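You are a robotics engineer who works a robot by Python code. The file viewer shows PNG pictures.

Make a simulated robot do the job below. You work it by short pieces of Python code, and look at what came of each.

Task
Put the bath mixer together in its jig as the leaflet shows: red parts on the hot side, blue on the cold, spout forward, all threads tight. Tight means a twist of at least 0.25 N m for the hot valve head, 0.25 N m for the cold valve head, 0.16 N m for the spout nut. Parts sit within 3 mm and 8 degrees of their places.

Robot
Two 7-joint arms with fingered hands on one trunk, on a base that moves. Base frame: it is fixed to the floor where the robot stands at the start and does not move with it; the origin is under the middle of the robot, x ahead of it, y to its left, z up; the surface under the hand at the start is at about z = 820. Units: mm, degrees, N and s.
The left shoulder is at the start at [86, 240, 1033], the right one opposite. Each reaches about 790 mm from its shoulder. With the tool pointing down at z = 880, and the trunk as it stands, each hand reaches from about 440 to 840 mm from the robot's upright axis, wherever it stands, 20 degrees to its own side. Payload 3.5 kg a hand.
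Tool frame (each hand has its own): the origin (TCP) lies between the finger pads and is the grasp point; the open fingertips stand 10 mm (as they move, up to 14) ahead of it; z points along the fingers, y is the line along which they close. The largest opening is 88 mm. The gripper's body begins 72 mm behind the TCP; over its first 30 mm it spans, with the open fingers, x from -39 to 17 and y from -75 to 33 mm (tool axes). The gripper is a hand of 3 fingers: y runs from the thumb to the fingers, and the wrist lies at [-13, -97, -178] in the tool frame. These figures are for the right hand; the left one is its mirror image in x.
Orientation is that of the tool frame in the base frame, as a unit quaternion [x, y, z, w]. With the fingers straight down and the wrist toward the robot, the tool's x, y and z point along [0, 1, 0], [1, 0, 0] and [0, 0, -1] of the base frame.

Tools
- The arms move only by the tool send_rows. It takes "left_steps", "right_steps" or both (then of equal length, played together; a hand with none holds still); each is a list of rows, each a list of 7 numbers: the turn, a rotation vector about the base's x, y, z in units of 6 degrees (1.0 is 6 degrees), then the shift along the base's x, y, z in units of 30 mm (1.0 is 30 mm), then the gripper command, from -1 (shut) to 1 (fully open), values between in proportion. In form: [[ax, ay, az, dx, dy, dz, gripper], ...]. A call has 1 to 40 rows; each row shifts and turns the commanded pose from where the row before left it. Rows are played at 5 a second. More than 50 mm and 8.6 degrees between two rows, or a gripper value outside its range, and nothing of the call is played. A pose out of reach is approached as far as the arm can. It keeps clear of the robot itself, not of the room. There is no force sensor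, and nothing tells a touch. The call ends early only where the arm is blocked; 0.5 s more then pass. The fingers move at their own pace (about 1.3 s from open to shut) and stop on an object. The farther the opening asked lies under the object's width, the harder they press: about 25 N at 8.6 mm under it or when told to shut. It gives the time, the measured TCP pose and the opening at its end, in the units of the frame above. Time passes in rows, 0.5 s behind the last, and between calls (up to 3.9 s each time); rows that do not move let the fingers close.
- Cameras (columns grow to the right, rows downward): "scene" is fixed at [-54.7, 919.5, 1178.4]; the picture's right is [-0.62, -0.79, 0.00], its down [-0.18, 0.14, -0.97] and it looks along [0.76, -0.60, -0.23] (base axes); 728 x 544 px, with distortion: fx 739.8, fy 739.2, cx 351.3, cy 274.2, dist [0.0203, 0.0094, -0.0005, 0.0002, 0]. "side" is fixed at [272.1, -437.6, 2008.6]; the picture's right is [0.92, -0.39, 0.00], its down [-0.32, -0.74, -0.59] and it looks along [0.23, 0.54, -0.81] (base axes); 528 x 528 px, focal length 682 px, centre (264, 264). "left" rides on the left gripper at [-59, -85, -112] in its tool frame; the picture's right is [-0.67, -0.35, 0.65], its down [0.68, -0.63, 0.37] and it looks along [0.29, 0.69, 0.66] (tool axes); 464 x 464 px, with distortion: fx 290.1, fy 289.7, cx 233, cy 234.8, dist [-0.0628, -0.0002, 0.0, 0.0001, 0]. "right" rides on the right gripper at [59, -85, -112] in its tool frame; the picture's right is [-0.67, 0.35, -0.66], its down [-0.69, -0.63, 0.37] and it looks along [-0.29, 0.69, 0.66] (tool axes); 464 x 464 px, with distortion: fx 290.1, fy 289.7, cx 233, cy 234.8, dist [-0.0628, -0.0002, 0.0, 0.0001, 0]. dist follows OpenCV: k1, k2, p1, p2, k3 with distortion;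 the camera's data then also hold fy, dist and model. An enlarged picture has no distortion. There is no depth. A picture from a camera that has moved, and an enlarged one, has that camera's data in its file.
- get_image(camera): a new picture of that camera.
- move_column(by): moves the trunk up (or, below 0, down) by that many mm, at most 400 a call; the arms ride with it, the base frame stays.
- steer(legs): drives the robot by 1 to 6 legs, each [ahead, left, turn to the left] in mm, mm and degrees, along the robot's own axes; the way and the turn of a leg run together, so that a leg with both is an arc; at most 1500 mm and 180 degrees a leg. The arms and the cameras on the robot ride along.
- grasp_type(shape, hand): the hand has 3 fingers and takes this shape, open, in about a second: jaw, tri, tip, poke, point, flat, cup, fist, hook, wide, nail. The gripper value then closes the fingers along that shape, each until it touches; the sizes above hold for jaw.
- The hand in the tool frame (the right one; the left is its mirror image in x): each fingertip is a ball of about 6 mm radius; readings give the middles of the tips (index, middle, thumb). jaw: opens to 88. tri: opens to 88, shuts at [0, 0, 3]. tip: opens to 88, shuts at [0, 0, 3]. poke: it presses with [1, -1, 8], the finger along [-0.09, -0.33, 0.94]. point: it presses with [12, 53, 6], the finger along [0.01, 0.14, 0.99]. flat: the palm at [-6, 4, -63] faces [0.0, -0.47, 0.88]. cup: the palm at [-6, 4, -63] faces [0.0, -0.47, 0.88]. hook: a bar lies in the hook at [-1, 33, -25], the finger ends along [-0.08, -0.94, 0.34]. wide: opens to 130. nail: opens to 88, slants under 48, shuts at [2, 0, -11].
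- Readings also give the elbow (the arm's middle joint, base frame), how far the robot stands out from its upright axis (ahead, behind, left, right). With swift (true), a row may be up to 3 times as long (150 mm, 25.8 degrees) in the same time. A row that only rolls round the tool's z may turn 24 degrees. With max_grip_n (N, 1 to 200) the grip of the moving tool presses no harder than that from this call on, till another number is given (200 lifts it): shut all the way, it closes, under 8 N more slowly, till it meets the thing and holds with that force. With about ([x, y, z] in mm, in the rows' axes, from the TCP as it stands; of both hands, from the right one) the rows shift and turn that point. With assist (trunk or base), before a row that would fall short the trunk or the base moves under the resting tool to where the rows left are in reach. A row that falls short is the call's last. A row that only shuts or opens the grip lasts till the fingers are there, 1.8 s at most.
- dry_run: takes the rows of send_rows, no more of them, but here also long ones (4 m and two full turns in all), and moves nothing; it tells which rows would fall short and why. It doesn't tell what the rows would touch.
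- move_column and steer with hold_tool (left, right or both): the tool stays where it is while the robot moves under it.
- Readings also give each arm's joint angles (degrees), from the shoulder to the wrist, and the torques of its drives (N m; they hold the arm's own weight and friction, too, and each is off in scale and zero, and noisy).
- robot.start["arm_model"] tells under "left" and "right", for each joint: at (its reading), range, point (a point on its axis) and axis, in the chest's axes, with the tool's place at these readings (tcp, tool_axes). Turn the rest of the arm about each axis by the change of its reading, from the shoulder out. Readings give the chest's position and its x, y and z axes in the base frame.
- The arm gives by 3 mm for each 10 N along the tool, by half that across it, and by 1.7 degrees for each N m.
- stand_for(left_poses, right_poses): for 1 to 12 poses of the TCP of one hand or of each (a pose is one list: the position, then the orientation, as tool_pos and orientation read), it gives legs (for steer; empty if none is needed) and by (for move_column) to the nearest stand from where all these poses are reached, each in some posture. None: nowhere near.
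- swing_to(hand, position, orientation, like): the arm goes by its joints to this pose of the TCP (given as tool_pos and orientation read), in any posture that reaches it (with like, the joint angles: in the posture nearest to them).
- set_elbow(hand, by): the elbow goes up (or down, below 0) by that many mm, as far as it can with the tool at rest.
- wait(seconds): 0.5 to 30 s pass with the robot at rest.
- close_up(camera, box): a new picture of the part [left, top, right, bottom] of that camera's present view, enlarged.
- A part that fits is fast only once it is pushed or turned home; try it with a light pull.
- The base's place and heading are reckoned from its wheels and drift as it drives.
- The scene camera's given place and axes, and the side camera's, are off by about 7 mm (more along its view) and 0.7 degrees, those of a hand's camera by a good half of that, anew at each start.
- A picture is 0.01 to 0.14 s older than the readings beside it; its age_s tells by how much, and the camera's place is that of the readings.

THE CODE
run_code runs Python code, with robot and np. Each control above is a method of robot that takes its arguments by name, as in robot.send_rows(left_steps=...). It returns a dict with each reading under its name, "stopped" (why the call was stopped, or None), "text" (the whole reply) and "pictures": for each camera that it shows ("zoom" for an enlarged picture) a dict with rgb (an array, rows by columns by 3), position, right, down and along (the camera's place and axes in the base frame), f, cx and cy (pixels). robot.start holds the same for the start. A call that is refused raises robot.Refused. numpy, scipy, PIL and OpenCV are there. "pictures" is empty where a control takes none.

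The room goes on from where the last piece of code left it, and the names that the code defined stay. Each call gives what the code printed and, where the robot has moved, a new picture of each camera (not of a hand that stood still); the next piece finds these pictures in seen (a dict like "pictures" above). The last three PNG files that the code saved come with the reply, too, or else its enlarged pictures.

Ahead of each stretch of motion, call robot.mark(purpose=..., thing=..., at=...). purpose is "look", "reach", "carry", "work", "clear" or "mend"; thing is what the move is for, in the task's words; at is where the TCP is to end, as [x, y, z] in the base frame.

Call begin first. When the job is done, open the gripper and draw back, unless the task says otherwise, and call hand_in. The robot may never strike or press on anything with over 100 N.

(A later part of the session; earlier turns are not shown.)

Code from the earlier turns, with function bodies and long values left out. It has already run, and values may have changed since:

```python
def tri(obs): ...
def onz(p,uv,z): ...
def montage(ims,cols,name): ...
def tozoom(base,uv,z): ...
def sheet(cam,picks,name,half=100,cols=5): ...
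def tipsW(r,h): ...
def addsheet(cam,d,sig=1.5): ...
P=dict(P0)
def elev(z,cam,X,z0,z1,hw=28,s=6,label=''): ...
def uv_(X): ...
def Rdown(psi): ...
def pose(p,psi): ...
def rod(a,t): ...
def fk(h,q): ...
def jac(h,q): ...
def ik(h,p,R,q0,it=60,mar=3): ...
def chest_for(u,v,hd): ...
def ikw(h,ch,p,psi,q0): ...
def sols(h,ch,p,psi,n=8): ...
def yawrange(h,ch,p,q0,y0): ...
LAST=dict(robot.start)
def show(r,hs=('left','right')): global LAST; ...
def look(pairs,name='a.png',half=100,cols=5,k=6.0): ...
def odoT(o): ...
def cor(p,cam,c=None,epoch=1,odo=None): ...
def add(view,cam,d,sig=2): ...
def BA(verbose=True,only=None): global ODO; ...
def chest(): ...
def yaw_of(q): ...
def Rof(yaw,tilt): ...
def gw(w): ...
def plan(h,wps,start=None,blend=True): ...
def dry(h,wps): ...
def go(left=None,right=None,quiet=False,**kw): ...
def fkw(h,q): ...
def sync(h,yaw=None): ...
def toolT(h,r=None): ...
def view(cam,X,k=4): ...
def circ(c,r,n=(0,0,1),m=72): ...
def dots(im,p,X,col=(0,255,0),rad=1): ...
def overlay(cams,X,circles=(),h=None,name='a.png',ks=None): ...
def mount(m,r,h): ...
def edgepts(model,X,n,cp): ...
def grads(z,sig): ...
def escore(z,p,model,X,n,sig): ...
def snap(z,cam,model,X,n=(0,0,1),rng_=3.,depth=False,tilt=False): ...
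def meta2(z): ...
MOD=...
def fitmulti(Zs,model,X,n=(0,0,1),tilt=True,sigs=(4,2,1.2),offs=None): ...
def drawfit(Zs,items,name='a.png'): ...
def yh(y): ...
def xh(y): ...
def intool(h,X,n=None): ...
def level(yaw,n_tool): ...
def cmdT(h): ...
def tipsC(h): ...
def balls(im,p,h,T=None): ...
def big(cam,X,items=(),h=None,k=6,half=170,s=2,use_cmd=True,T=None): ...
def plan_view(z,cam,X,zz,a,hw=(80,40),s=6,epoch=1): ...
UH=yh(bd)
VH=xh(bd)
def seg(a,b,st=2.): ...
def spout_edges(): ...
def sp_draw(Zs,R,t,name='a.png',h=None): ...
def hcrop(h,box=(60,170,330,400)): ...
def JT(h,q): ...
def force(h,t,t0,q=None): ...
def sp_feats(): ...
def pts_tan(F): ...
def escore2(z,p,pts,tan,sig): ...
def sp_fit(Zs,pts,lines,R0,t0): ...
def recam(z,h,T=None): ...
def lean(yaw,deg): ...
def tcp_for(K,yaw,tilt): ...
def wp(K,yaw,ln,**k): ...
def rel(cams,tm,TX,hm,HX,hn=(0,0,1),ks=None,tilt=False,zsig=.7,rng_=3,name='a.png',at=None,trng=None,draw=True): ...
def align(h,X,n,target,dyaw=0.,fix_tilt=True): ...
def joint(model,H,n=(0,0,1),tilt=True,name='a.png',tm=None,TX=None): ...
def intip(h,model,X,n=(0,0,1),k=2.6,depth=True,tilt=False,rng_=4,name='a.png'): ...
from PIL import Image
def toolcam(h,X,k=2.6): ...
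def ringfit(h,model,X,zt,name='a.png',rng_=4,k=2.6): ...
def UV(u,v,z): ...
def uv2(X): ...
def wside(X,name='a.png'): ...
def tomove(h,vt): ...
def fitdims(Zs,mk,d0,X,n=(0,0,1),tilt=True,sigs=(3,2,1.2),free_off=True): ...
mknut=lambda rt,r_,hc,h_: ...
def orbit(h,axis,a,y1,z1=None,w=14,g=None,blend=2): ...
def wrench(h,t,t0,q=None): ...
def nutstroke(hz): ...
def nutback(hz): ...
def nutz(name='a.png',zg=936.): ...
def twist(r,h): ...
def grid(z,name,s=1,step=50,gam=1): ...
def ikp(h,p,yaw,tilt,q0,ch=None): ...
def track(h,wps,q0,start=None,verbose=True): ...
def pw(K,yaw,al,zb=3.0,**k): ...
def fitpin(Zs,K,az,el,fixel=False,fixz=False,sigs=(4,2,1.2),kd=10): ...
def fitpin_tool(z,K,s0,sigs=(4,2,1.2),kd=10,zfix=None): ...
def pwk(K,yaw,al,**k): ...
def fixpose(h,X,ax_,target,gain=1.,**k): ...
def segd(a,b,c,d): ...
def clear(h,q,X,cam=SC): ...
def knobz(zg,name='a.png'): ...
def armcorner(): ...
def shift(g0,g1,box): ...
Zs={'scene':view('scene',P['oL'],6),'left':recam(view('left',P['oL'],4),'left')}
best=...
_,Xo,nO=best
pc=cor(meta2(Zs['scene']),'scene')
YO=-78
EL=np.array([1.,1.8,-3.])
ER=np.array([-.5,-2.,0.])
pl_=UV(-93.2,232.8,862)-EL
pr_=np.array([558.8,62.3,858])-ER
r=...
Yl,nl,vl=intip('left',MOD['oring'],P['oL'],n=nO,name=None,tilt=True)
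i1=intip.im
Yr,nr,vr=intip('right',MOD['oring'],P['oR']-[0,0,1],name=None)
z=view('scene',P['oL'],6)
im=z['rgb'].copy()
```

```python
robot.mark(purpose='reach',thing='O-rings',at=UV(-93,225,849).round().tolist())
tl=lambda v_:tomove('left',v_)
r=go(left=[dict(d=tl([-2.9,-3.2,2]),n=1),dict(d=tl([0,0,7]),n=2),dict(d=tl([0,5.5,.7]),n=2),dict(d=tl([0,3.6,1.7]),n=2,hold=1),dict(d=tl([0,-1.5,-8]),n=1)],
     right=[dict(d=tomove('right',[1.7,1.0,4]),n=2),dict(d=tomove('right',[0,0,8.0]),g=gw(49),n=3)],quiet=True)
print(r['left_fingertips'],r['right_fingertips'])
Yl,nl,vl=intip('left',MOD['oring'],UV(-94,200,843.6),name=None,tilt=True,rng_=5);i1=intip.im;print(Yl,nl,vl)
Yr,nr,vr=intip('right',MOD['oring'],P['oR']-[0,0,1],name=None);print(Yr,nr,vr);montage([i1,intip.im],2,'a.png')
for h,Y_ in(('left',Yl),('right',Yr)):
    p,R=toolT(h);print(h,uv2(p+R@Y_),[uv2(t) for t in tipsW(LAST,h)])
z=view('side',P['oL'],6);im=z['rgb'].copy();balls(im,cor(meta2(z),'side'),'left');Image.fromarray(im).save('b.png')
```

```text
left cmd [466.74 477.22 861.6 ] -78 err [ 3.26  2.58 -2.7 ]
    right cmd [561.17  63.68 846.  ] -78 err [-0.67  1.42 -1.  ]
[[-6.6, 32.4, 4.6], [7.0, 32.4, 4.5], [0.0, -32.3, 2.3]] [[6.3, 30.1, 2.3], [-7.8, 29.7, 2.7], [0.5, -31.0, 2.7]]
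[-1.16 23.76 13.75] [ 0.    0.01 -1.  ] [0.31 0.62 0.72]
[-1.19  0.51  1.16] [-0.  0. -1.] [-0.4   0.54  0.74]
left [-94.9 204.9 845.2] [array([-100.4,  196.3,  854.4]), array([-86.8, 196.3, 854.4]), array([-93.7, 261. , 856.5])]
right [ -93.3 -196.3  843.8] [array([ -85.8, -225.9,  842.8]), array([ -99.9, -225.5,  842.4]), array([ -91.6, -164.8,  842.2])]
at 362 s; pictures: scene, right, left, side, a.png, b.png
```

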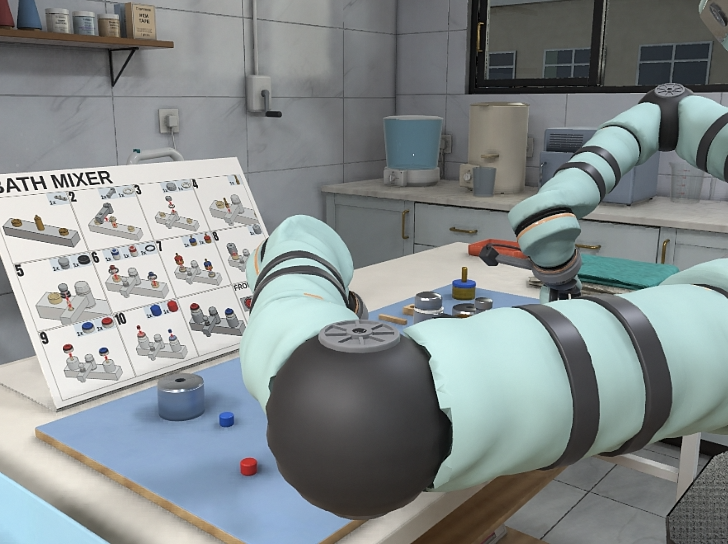

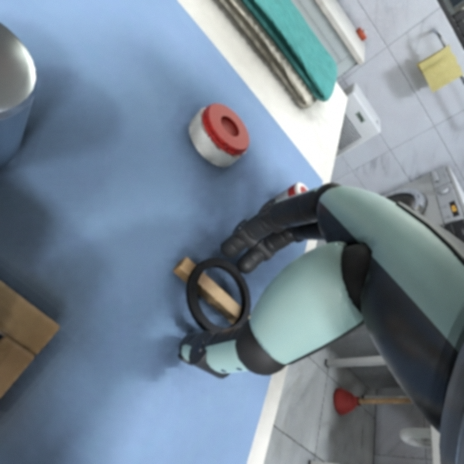

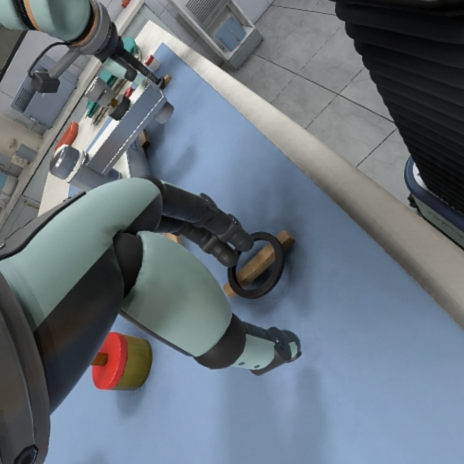

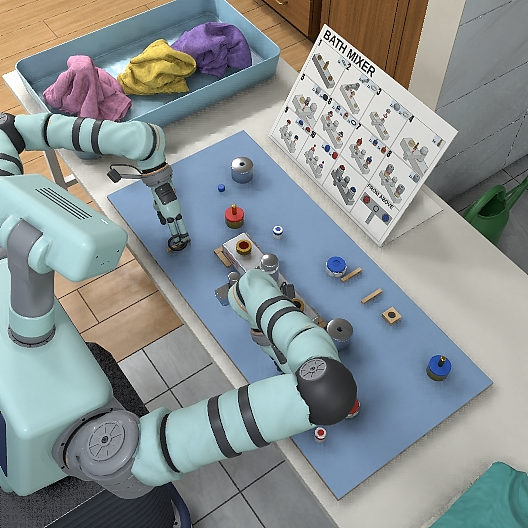

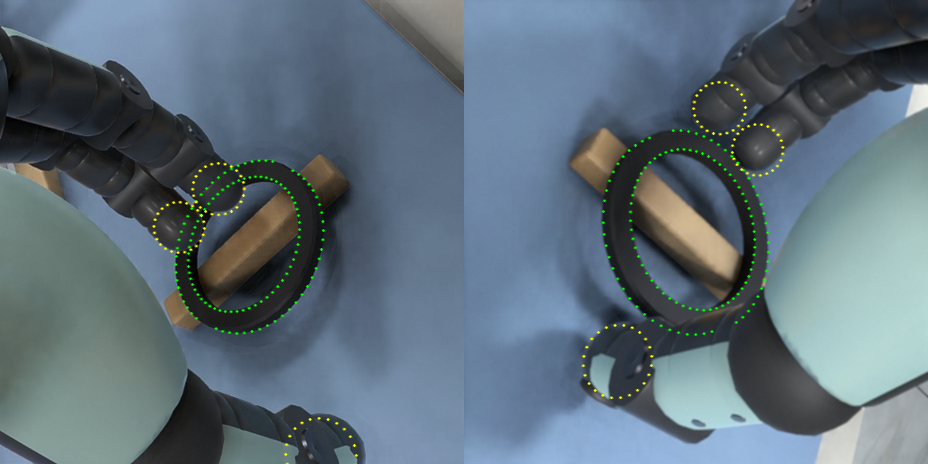

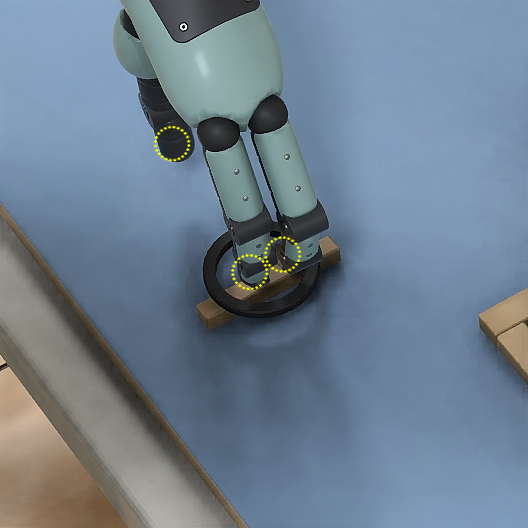

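```python
MOD['oring']=[('c',0,16.7,'all'),('c',0,21,'far'),('c',-3,21,'near')]
r=go(left=[dict(d=tl([-.5,24.4,2]),n=2),dict(d=tl([0,0,11.5]),g=gw(49),n=3)],right=[dict(d=tomove('right',[-1.4,.4,.3]),n=5)],quiet=True)
Yl,nl,vl=intip('left',MOD['oring'],UV(-94,202,843.6),name=None,rng_=4);i1=intip.im;print(Yl,r['left_fingertips'],r['left_tool_pos'])
Yr,nr,vr=intip('right',MOD['oring'],P['oR']-[0,0,1],name=None);print(Yr,r['right_fingertips'],r['right_tool_pos']);montage([i1,intip.im],2,'a.png')
```

```text
left cmd [471.33 453.25 848.1 ] -78 err [ 2.77  1.25 -3.8 ]
    right cmd [559.88  62.99 845.7 ] -78 err [-1.68 -1.19 -0.7 ]
[0.84 0.74 2.09] [[-6.9, 31.6, 4.3], [6.1, 29.5, 3.6], [-0.1, -31.2, 2.6]] [474.1, 454.5, 844.3]
[0.1  0.97 1.83] [[6.3, 30.1, 2.3], [-7.8, 29.7, 2.7], [0.5, -31.0, 2.7]] [558.2, 61.8, 845.0]
at 364 s; pictures: scene, left, side, a.png
```

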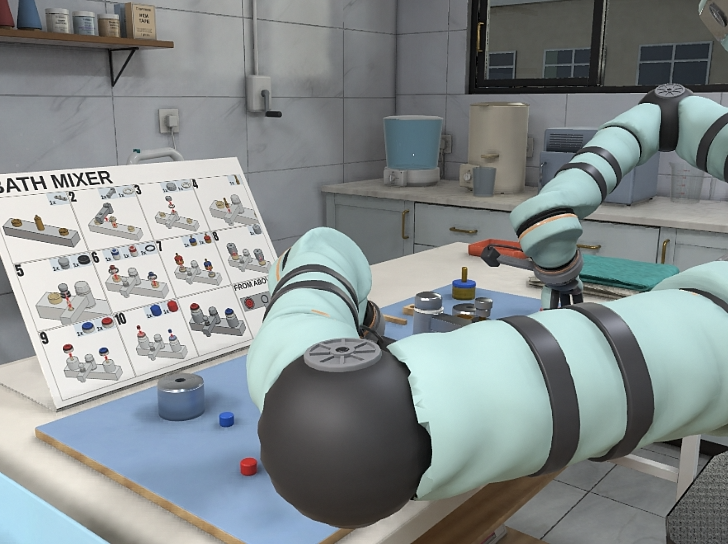

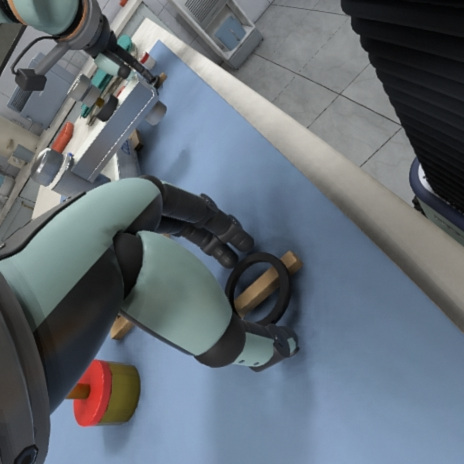

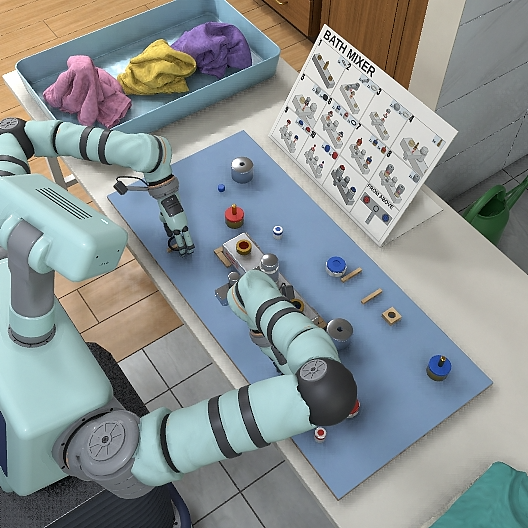

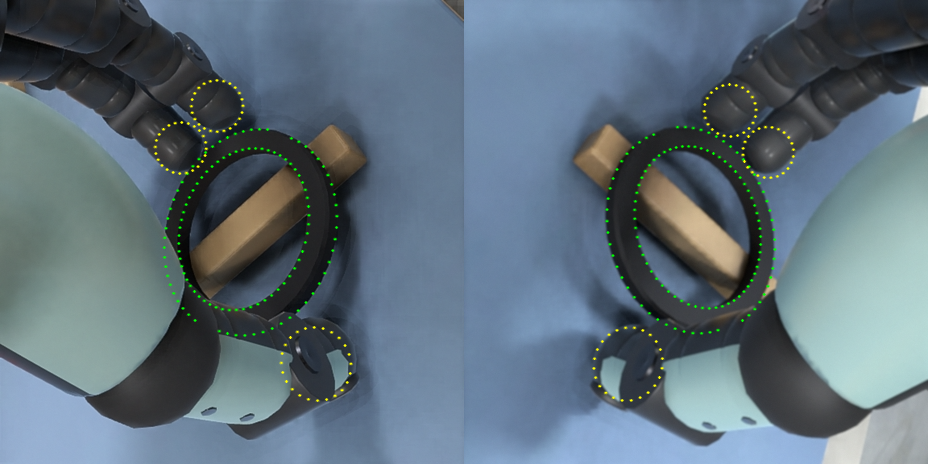

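```python
r=go(left=[dict(g=gw(30),n=1,hold=4)],right=[dict(g=gw(30),n=1,hold=4)],quiet=True,max_grip_n=3)
print(r['left_width'],r['right_width'])
robot.mark(purpose='carry',thing='O-rings',at=[590,363,892])
r=go(left=[dict(d=[0,0,14],n=2)],right=[dict(d=[0,0,14],n=2)],quiet=True)
print(r['left_width'],r['left_fingertips'],r['right_width'],r['right_fingertips'])
res={};ims=[]
for h in('left','right'):
    p,R=toolT(h);res[h]=intip(h,MOD['oring'],p+R@[0,.5,1.5],name=None,tilt=True);ims.append(intip.im);print(h,res[h][:2])
montage(ims,2,'a.png')
```

```text
left cmd [471.33 453.25 848.1 ] -78 err [ 2.87  1.25 -3.7 ]
    right cmd [559.88  62.99 845.7 ] -78 err [-0.38 -0.19 -1.4 ]
35.8 35.8
    left cmd [471.33 453.25 862.1 ] -78 err [ 3.07  1.55 -3.7 ]
    right cmd [559.88  62.99 859.7 ] -78 err [-0.38  1.41  0.8 ]
35.8 [[-6.1, 21.8, 3.9], [7.0, 22.9, 3.1], [0.0, -26.2, 2.6]] 35.8 [[7.0, 22.7, 4.1], [-7.0, 23.7, 4.0], [1.1, -27.1, 2.9]]
left (array([ 1.39, -0.  ,  1.92]), array([-0.01,  0.01, -1.  ]))
right (array([-0.51,  0.38,  2.72]), array([ 0.02,  0.02, -1.  ]))
at 366 s; pictures: scene, right, left, side, a.png
```

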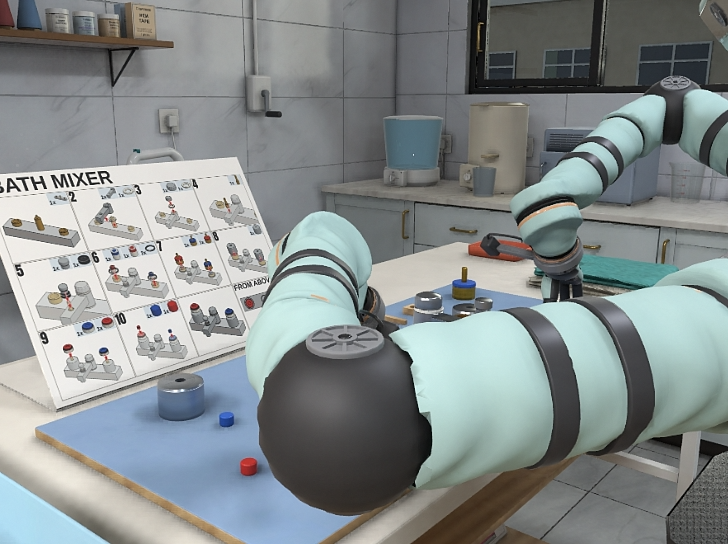

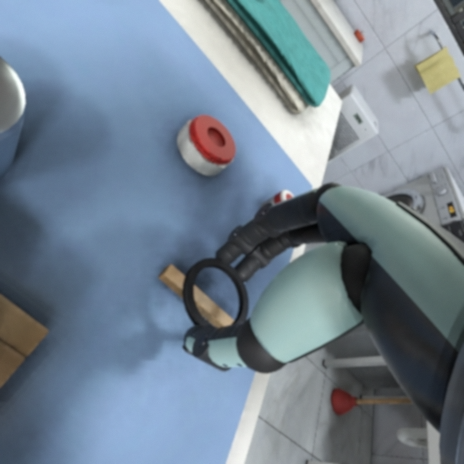

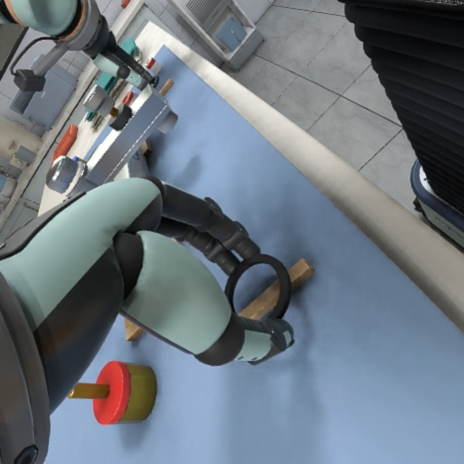

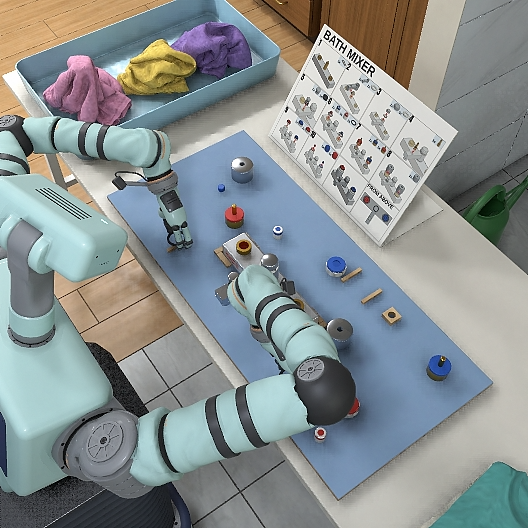

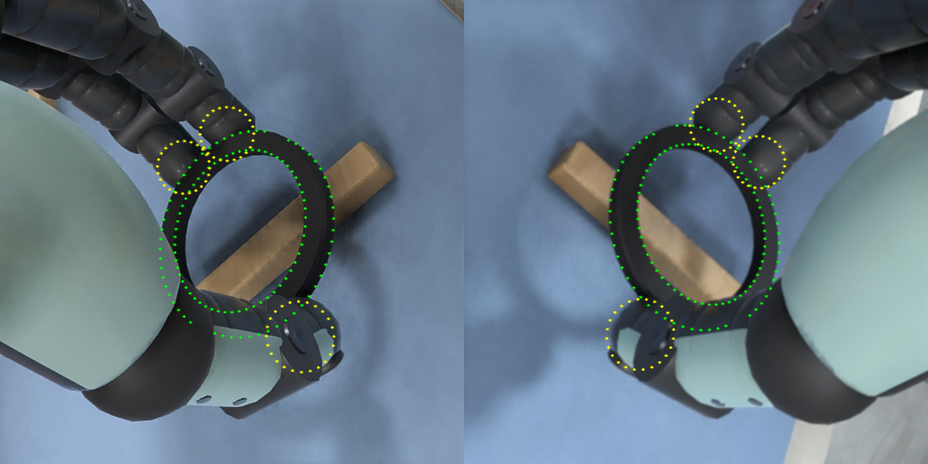

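```python
EL=np.array([1.8,1.2,-3.3])
ph=P['hot']+[0,0,6+1.9]-EL-Rof(20,(0,0,0)).apply([1.2,0,0])
r=go(left=[dict(d=[8,-6,40],dyaw=12,n=2,via=1),dict(p=ph+[-6,6,14],yaw=20,n=11,via=1),dict(p=ph,n=2)],quiet=True)
print(r['left_width'],r['left_fingertips'],r['left_joint angles'])
MOD['boss']=[('c',0,10.5,'all'),('s',-2,-13,16),('c',-14.3,16,'near'),('c',-.5,15.7,'near')]
H=rel(['left','scene','side'],MOD['boss'],P['hot'],MOD['oring'],P['hot']+[0,0,6],zsig=1.5,rng_=3.5)
```

```text
left cmd [589.34 361.34 894.82] 20 err [ 1.86 -0.44 -2.12]
35.4 [[-6.1, 21.8, 3.9], [7.0, 22.9, 3.1], [-0.7, -26.7, 3.8]] [101.1, 53.6, -72.2, 115.7, 93.5, -109.8, 127.6]
left target off [-0.14 -0.73 -0.57] held d [ 1.11 -0.78 -0.02] at guess z -> [ 1.1 -0.8  0. ] tilt [0. 0.]
scene target off [0.24 0.09 0.35] held d [-0.58 -1.81  2.23] at guess z -> [ 4.4  -6.15  0.  ] tilt [0. 0.]
side target off [ 0.28 -0.12 -0.01] held d [ 0.48 -0.51 -0.23] at guess z -> [ 0.41 -0.68  0.  ] tilt [0. 0.]
held at [590.72 361.46 891.62] held-target [-0.02 -2.21  8.  ] res [ 1.3 -0.  -0.2 -0.5  0.2 -0.2 -0.   0.5  0.1]
at 370 s; pictures: scene, left, side, a.png
```

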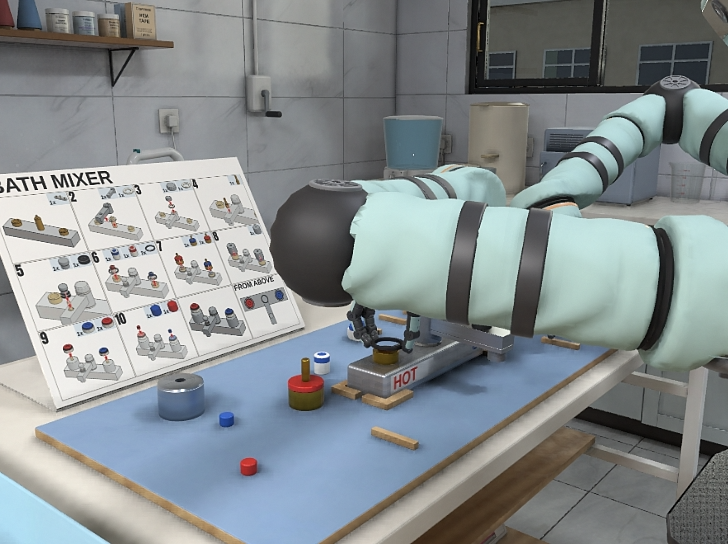

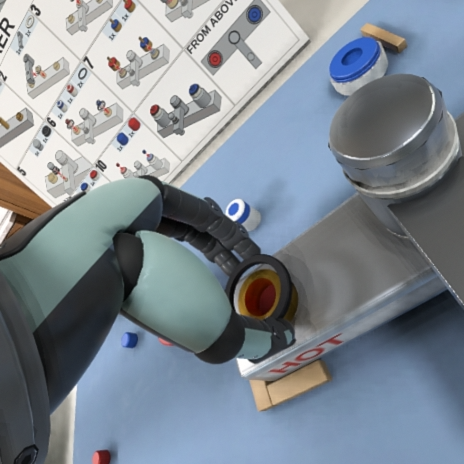

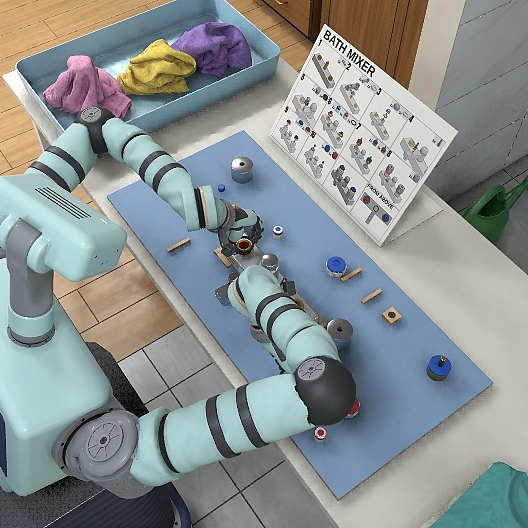

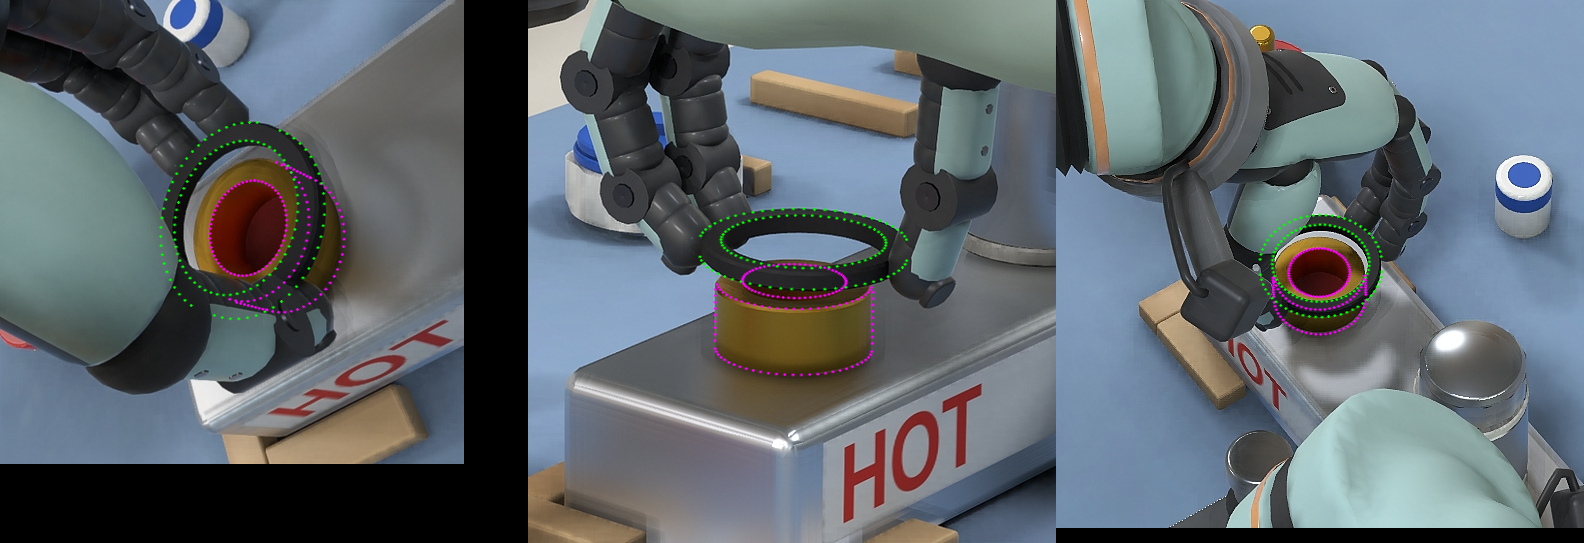

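```python
r=go(left=[dict(d=[0,2.2,-3],n=2,hold=1),dict(d=[0,0,-9.5],n=3)],quiet=True);print(r['left_width'],r['left_fingertips'])
ims=[view(c,P['hot'],k)['rgb'] for c,k in(('left',2.6),('scene',6),('side',6))];ims[1]=ims[1][:,100:628];montage(ims,3,'a.png')
```

```text
left cmd [589.34 363.54 882.32] 20 err [ 2.06  0.26 -4.62]
35.4 [[-6.1, 21.8, 3.9], [7.0, 22.9, 3.1], [-0.7, -26.7, 3.8]]
at 371 s; pictures: scene, left, side, a.png
```

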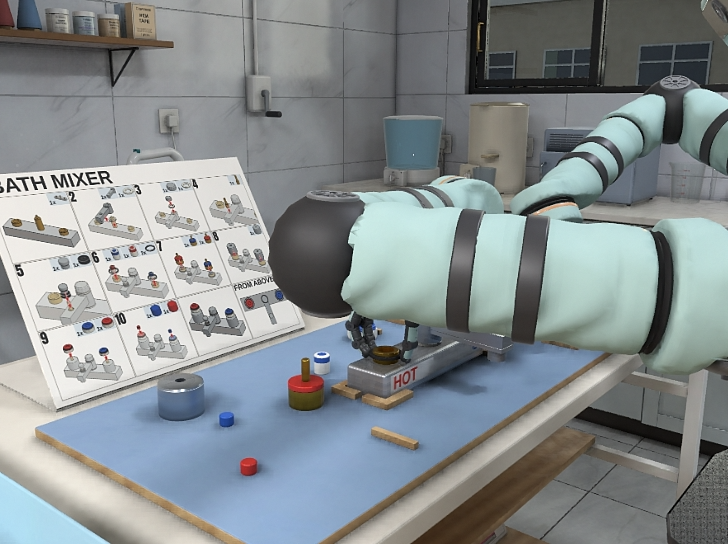

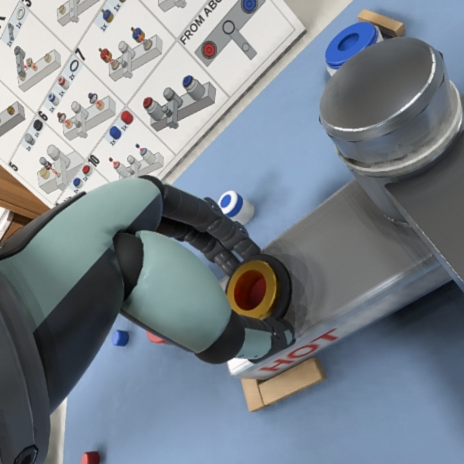

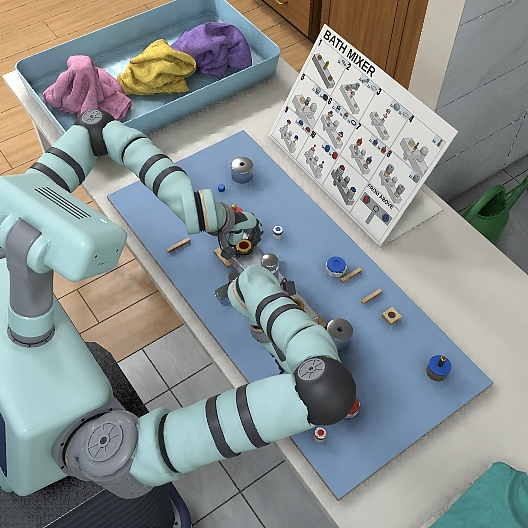

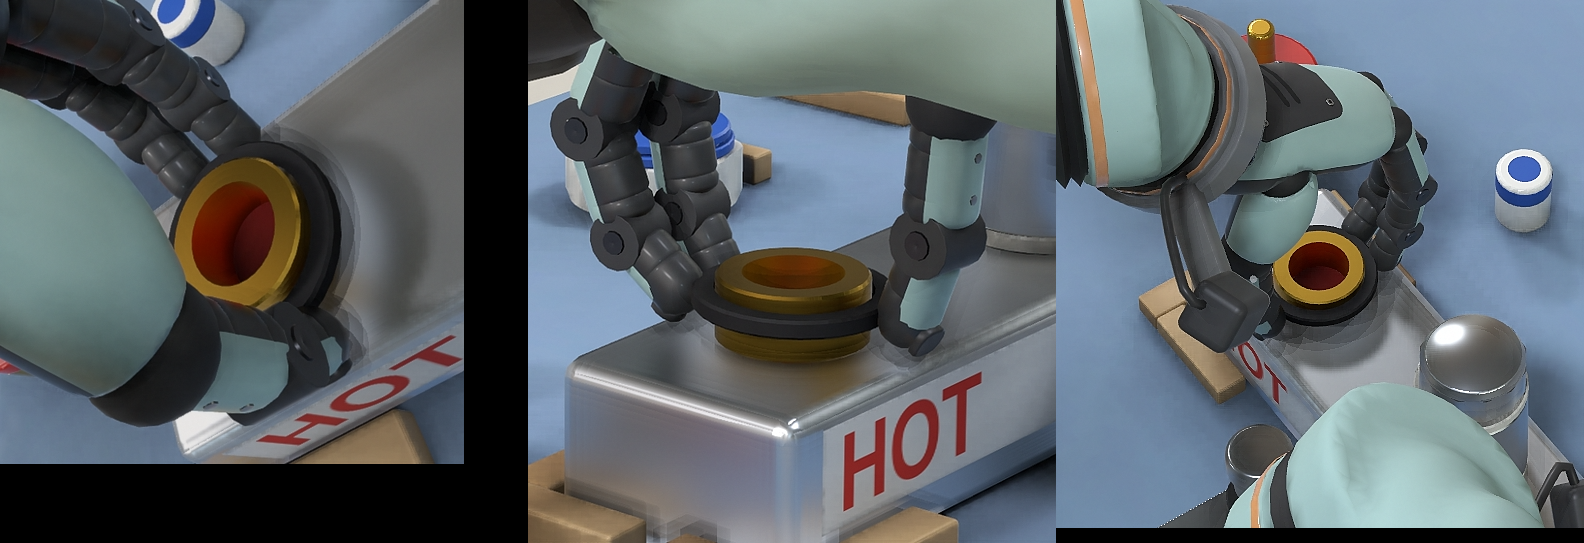

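```python
robot.mark(purpose='clear',thing='hot O-ring',at=[589,363,885])
r=go(left=[dict(d=[0,0,2],g=gw(50),gnow=1,n=2)],quiet=True,max_grip_n=200);print(r['left_width'],r['right_width'])
ims=[view(c,P['hot'],k)['rgb'] for c,k in(('left',2.6),('scene',6),('side',6))];ims[1]=ims[1][:,100:628];montage(ims,3,'a.png')
z=view('scene',P['cartB'],8);Image.fromarray(z['rgb']).save('b.png')
```

```text
left cmd [589.34 363.54 884.32] 20 err [ 2.26  0.86 -3.62]
41.3 36.2
at 372 s; pictures: scene, left, side, a.png, b.png
```

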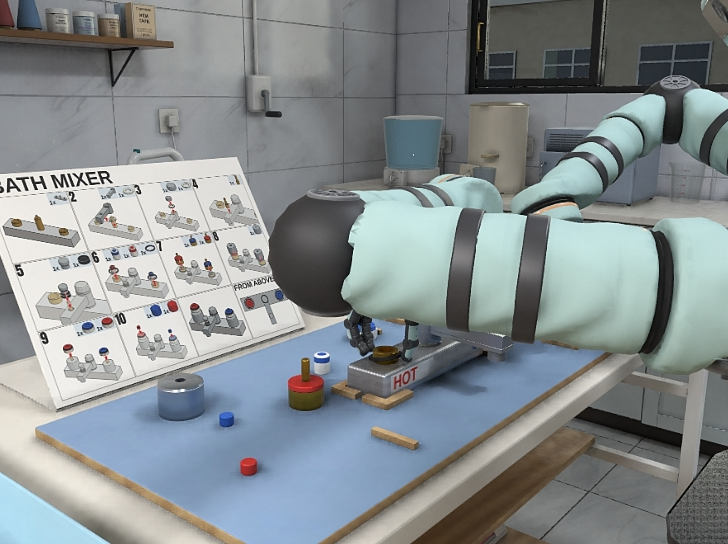

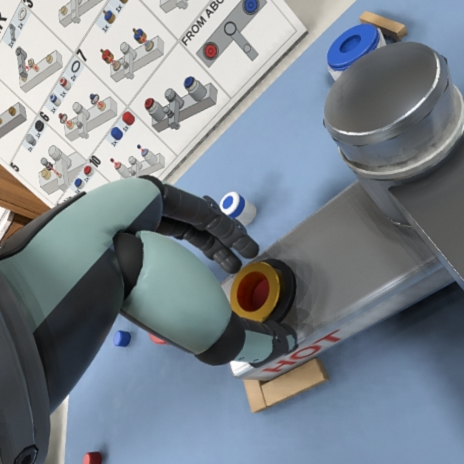

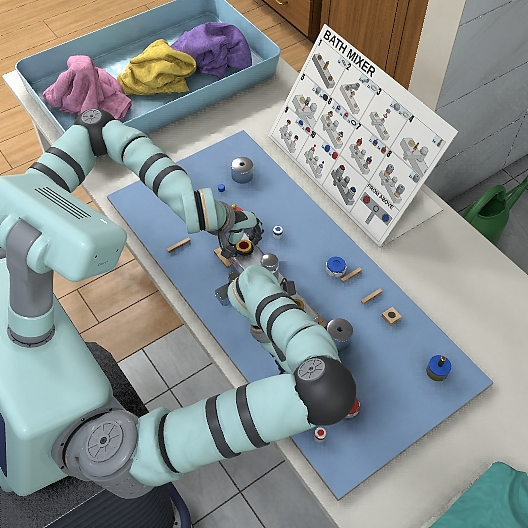

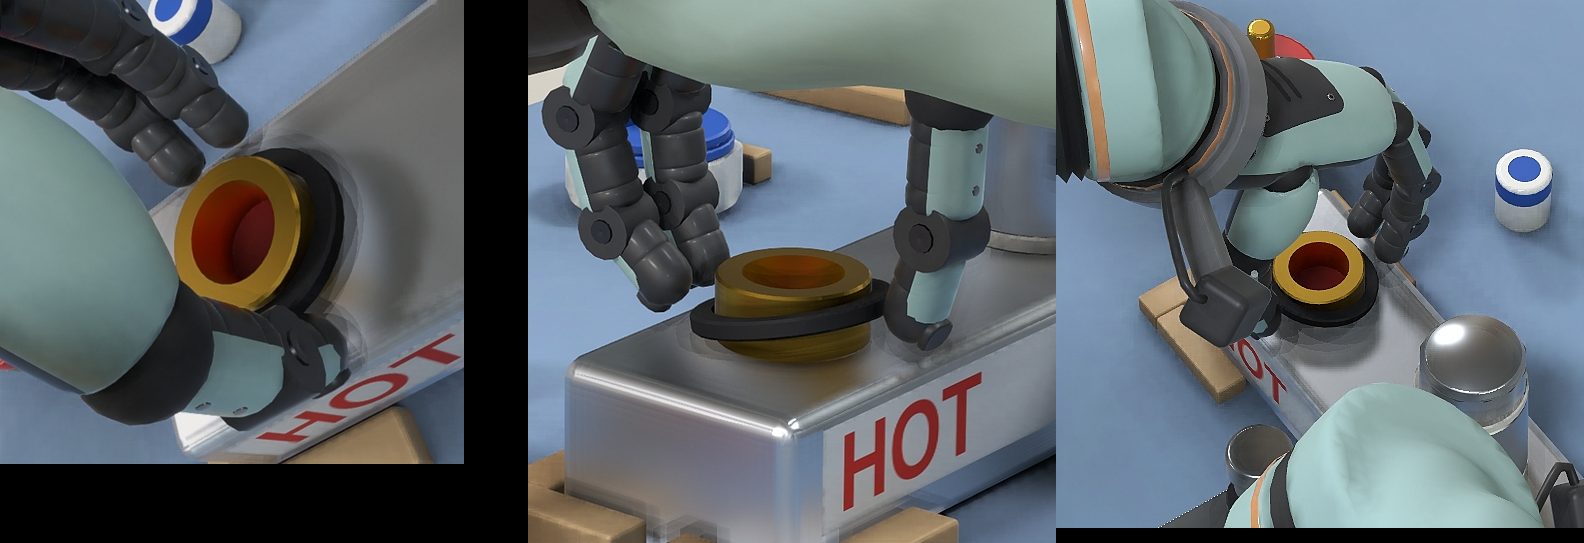

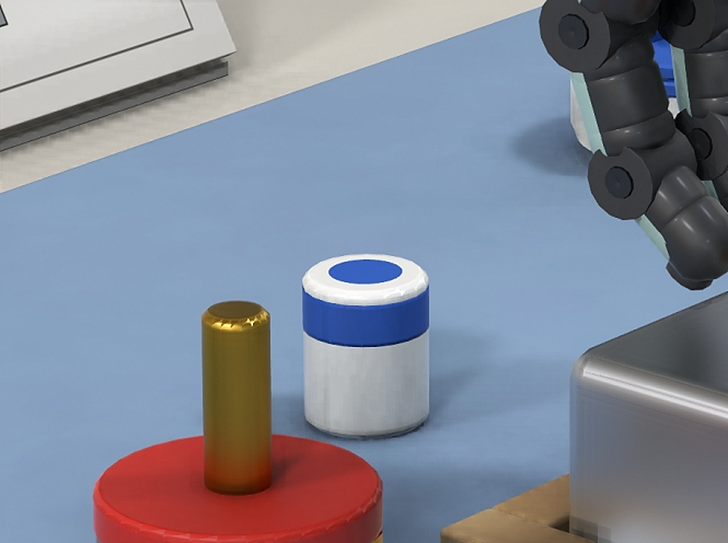

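```python
r=go(left=[dict(g=gw(58),n=1)],quiet=True);print(r['left_width'],r['left_fingertips'])
ims=[view(c,P['hot'],k)['rgb'] for c,k in(('left',2.6),('scene',6),('side',6))];ims[1]=ims[1][:,100:628];montage(ims,3,'a.png')
```

```text
left cmd [589.34 363.54 884.32] 20 err [ 2.26  0.86 -3.62]
58.7 [[-7.9, 33.6, 4.0], [7.0, 34.2, 3.3], [-0.6, -34.5, 2.9]]
at 373 s; pictures: scene, left, side, a.png
```

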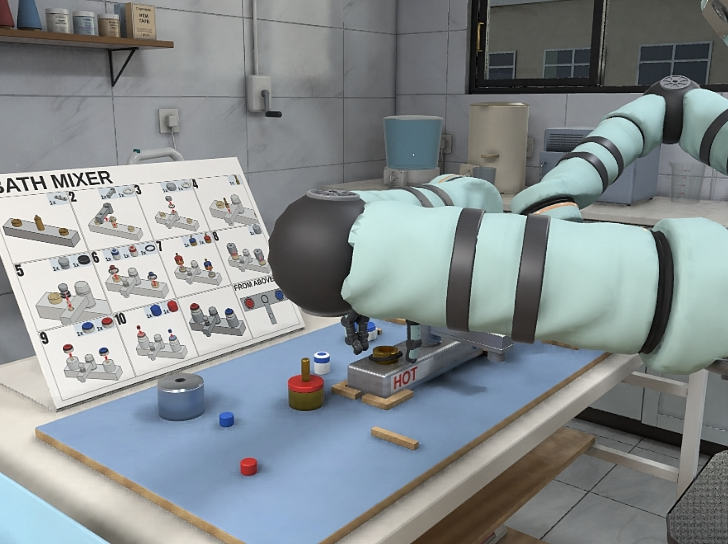

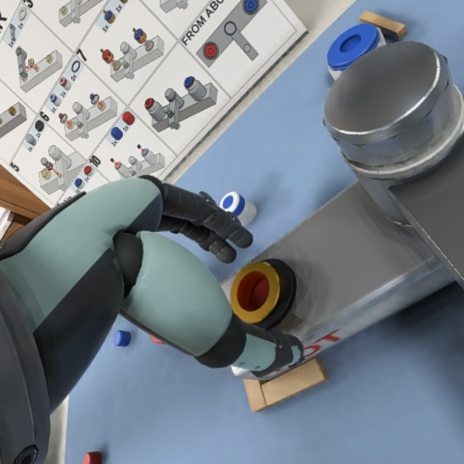

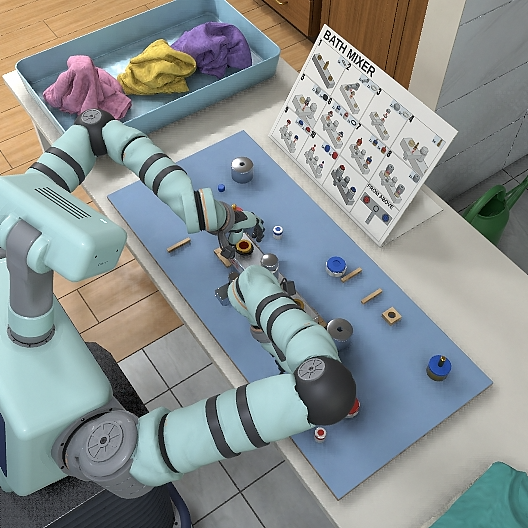

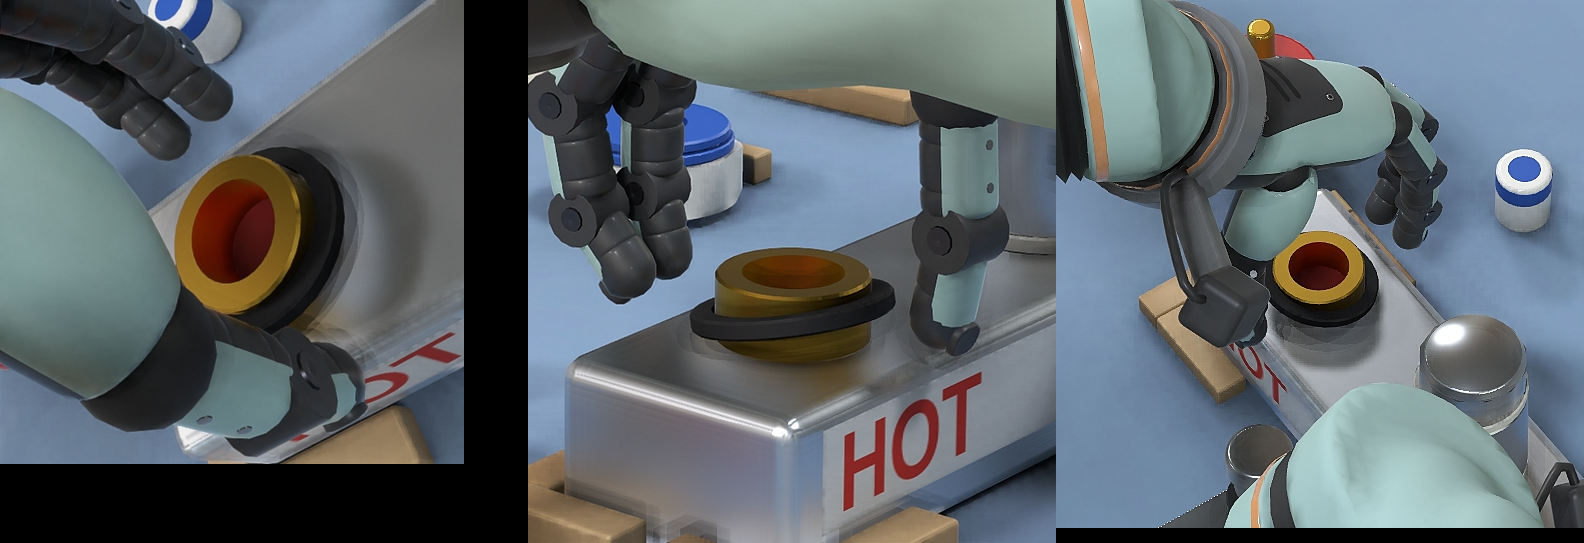

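```python
Zs={c:view(c,P['hot'],6) for c in('scene','side')}
Xo,nO=fitmulti(Zs,MOD['oring'],P['hot']-[0,0,5],[-.12+.25,.1,1],sigs=(4,2,1.2));print(Xo-P['hot'],nO@UH,nO@VH)
robot.mark(purpose='work',thing='hot O-ring',at=[589,363,884])
free=np.array(r['left_joint torques'])
r=go(left=[dict(d=tomove('left',[.8,-.3,-11]),n=2),dict(g=gw(34),n=2,hold=1),dict(d=[0,0,-11.5],n=4)],quiet=True);print(r['left_width'],r['left_fingertips'],force('left',r['left_joint torques'],free))
ims=[view(c,P['hot'],k)['rgb'] for c,k in(('left',2.6),('scene',6),('side',6))];ims[1]=ims[1][:,100:628];montage(ims,3,'a.png')
```

```text
[ 0.65  0.21 -6.53] 0.20573100038453215 -0.03165107119190241
    left cmd [588.79 364.19 883.82] 20 err [ 2.11  0.51 -4.42]
34.4 [[-7.2, 23.1, 2.8], [7.5, 23.4, 2.8], [0.4, -24.0, 2.0]] [-0.33 -0.18  0.18]
at 376 s; pictures: scene, left, side, a.png
```

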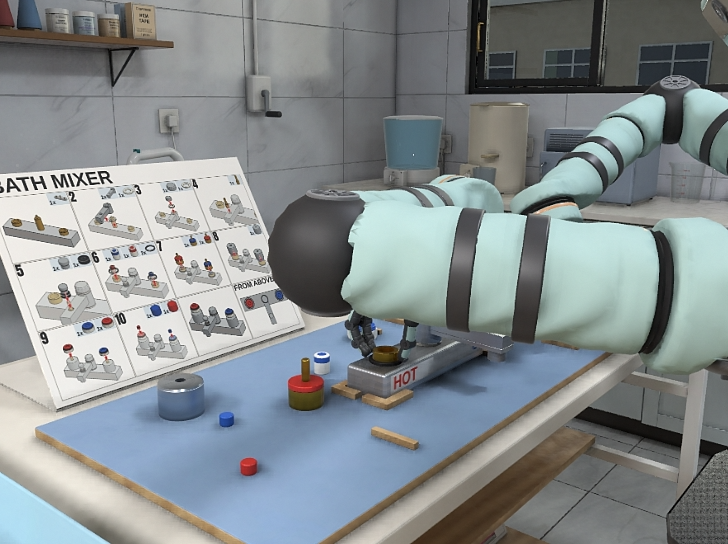

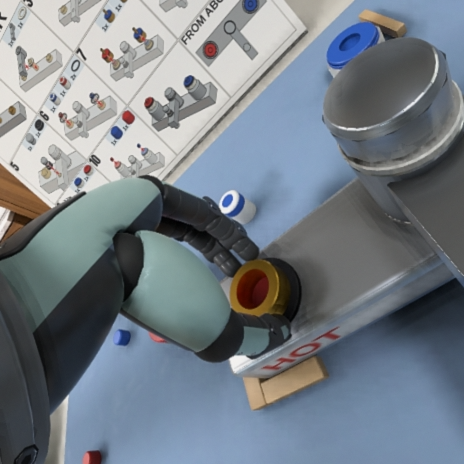

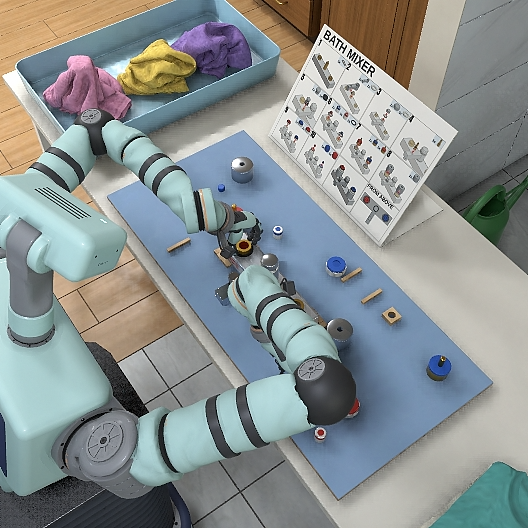

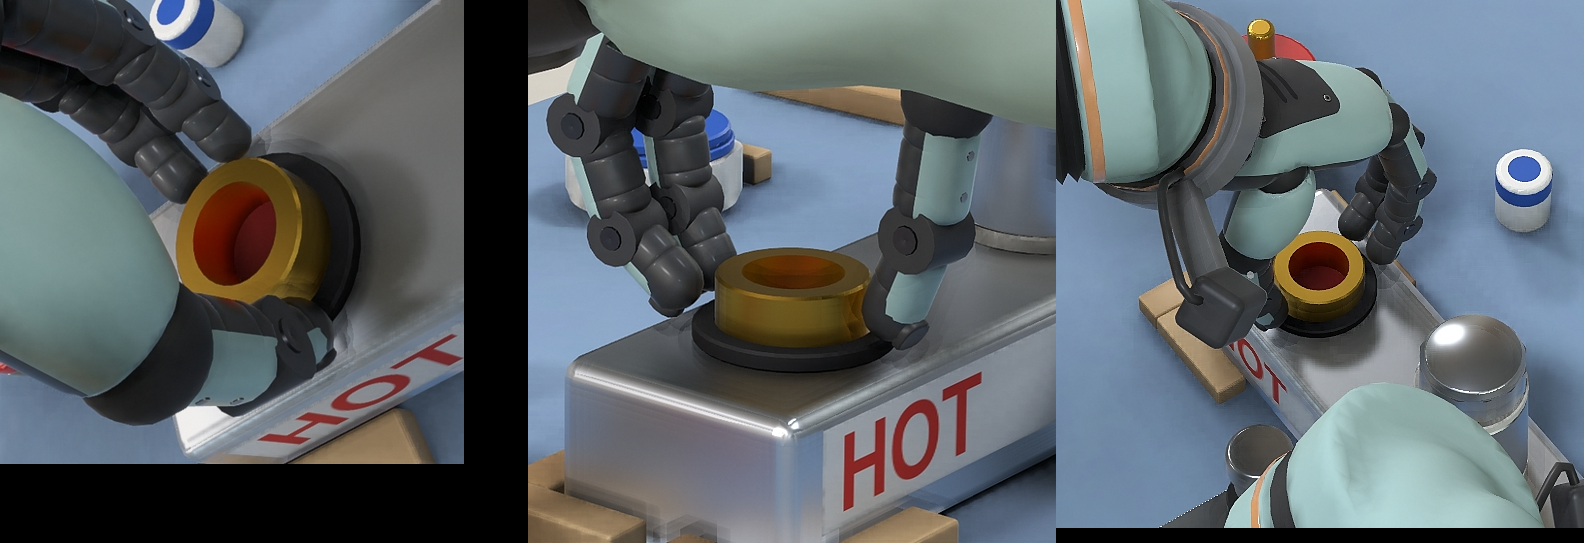

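```python
robot.mark(purpose='reach',thing='blue cartridge',at=[683,393,858])
pc_=P['cartB']+[0,0,3]-EL
r=go(left=[dict(d=[0,0,-1.2],n=1),dict(d=[0,0,24],g=gw(40),n=2,via=1),dict(p=pc_+[-4,-2,42],yaw=-5,g=gw(34),n=3,via=1),dict(p=pc_+[0,0,14],n=1,via=1),dict(p=pc_,n=2)],quiet=True)
MOD['cart']=[('c',0,5.8,'all'),('c',-.6,9.4,'far'),('s',-3,-23,10),('c',-9.7,10,'near'),('c',-24.8,9.8,'near')]
Yl,nl,vl=intip('left',MOD['cart'],P['cartB']);print(Yl,vl,r['left_tool_pos'],r['left_fingertips'])
z=view('side',P['hot'],8);pc=cor(meta2(z),'side');im=(255*(z['rgb']/255.)**.6).astype(np.uint8)
for dz,col in((0,(0,255,0)),(-14,(0,255,255)),(-18,(255,255,0))): dots(im,pc,circ(P['hot']+[0,0,dz],10.5,m=30),col,.7)
Image.fromarray(im).save('b.png')
```

```text
left cmd [680.99 391.87 864.84] -5 err [ 3.71 -0.87 -3.94]
[ 0.5  -2.41  3.97] [0.38 0.52 0.76] [684.7, 391.0, 860.9] [[-7.2, 23.1, 2.8], [7.5, 23.4, 2.8], [0.4, -24.0, 2.0]]
at 378 s; pictures: scene, left, side, a.png, b.png
```

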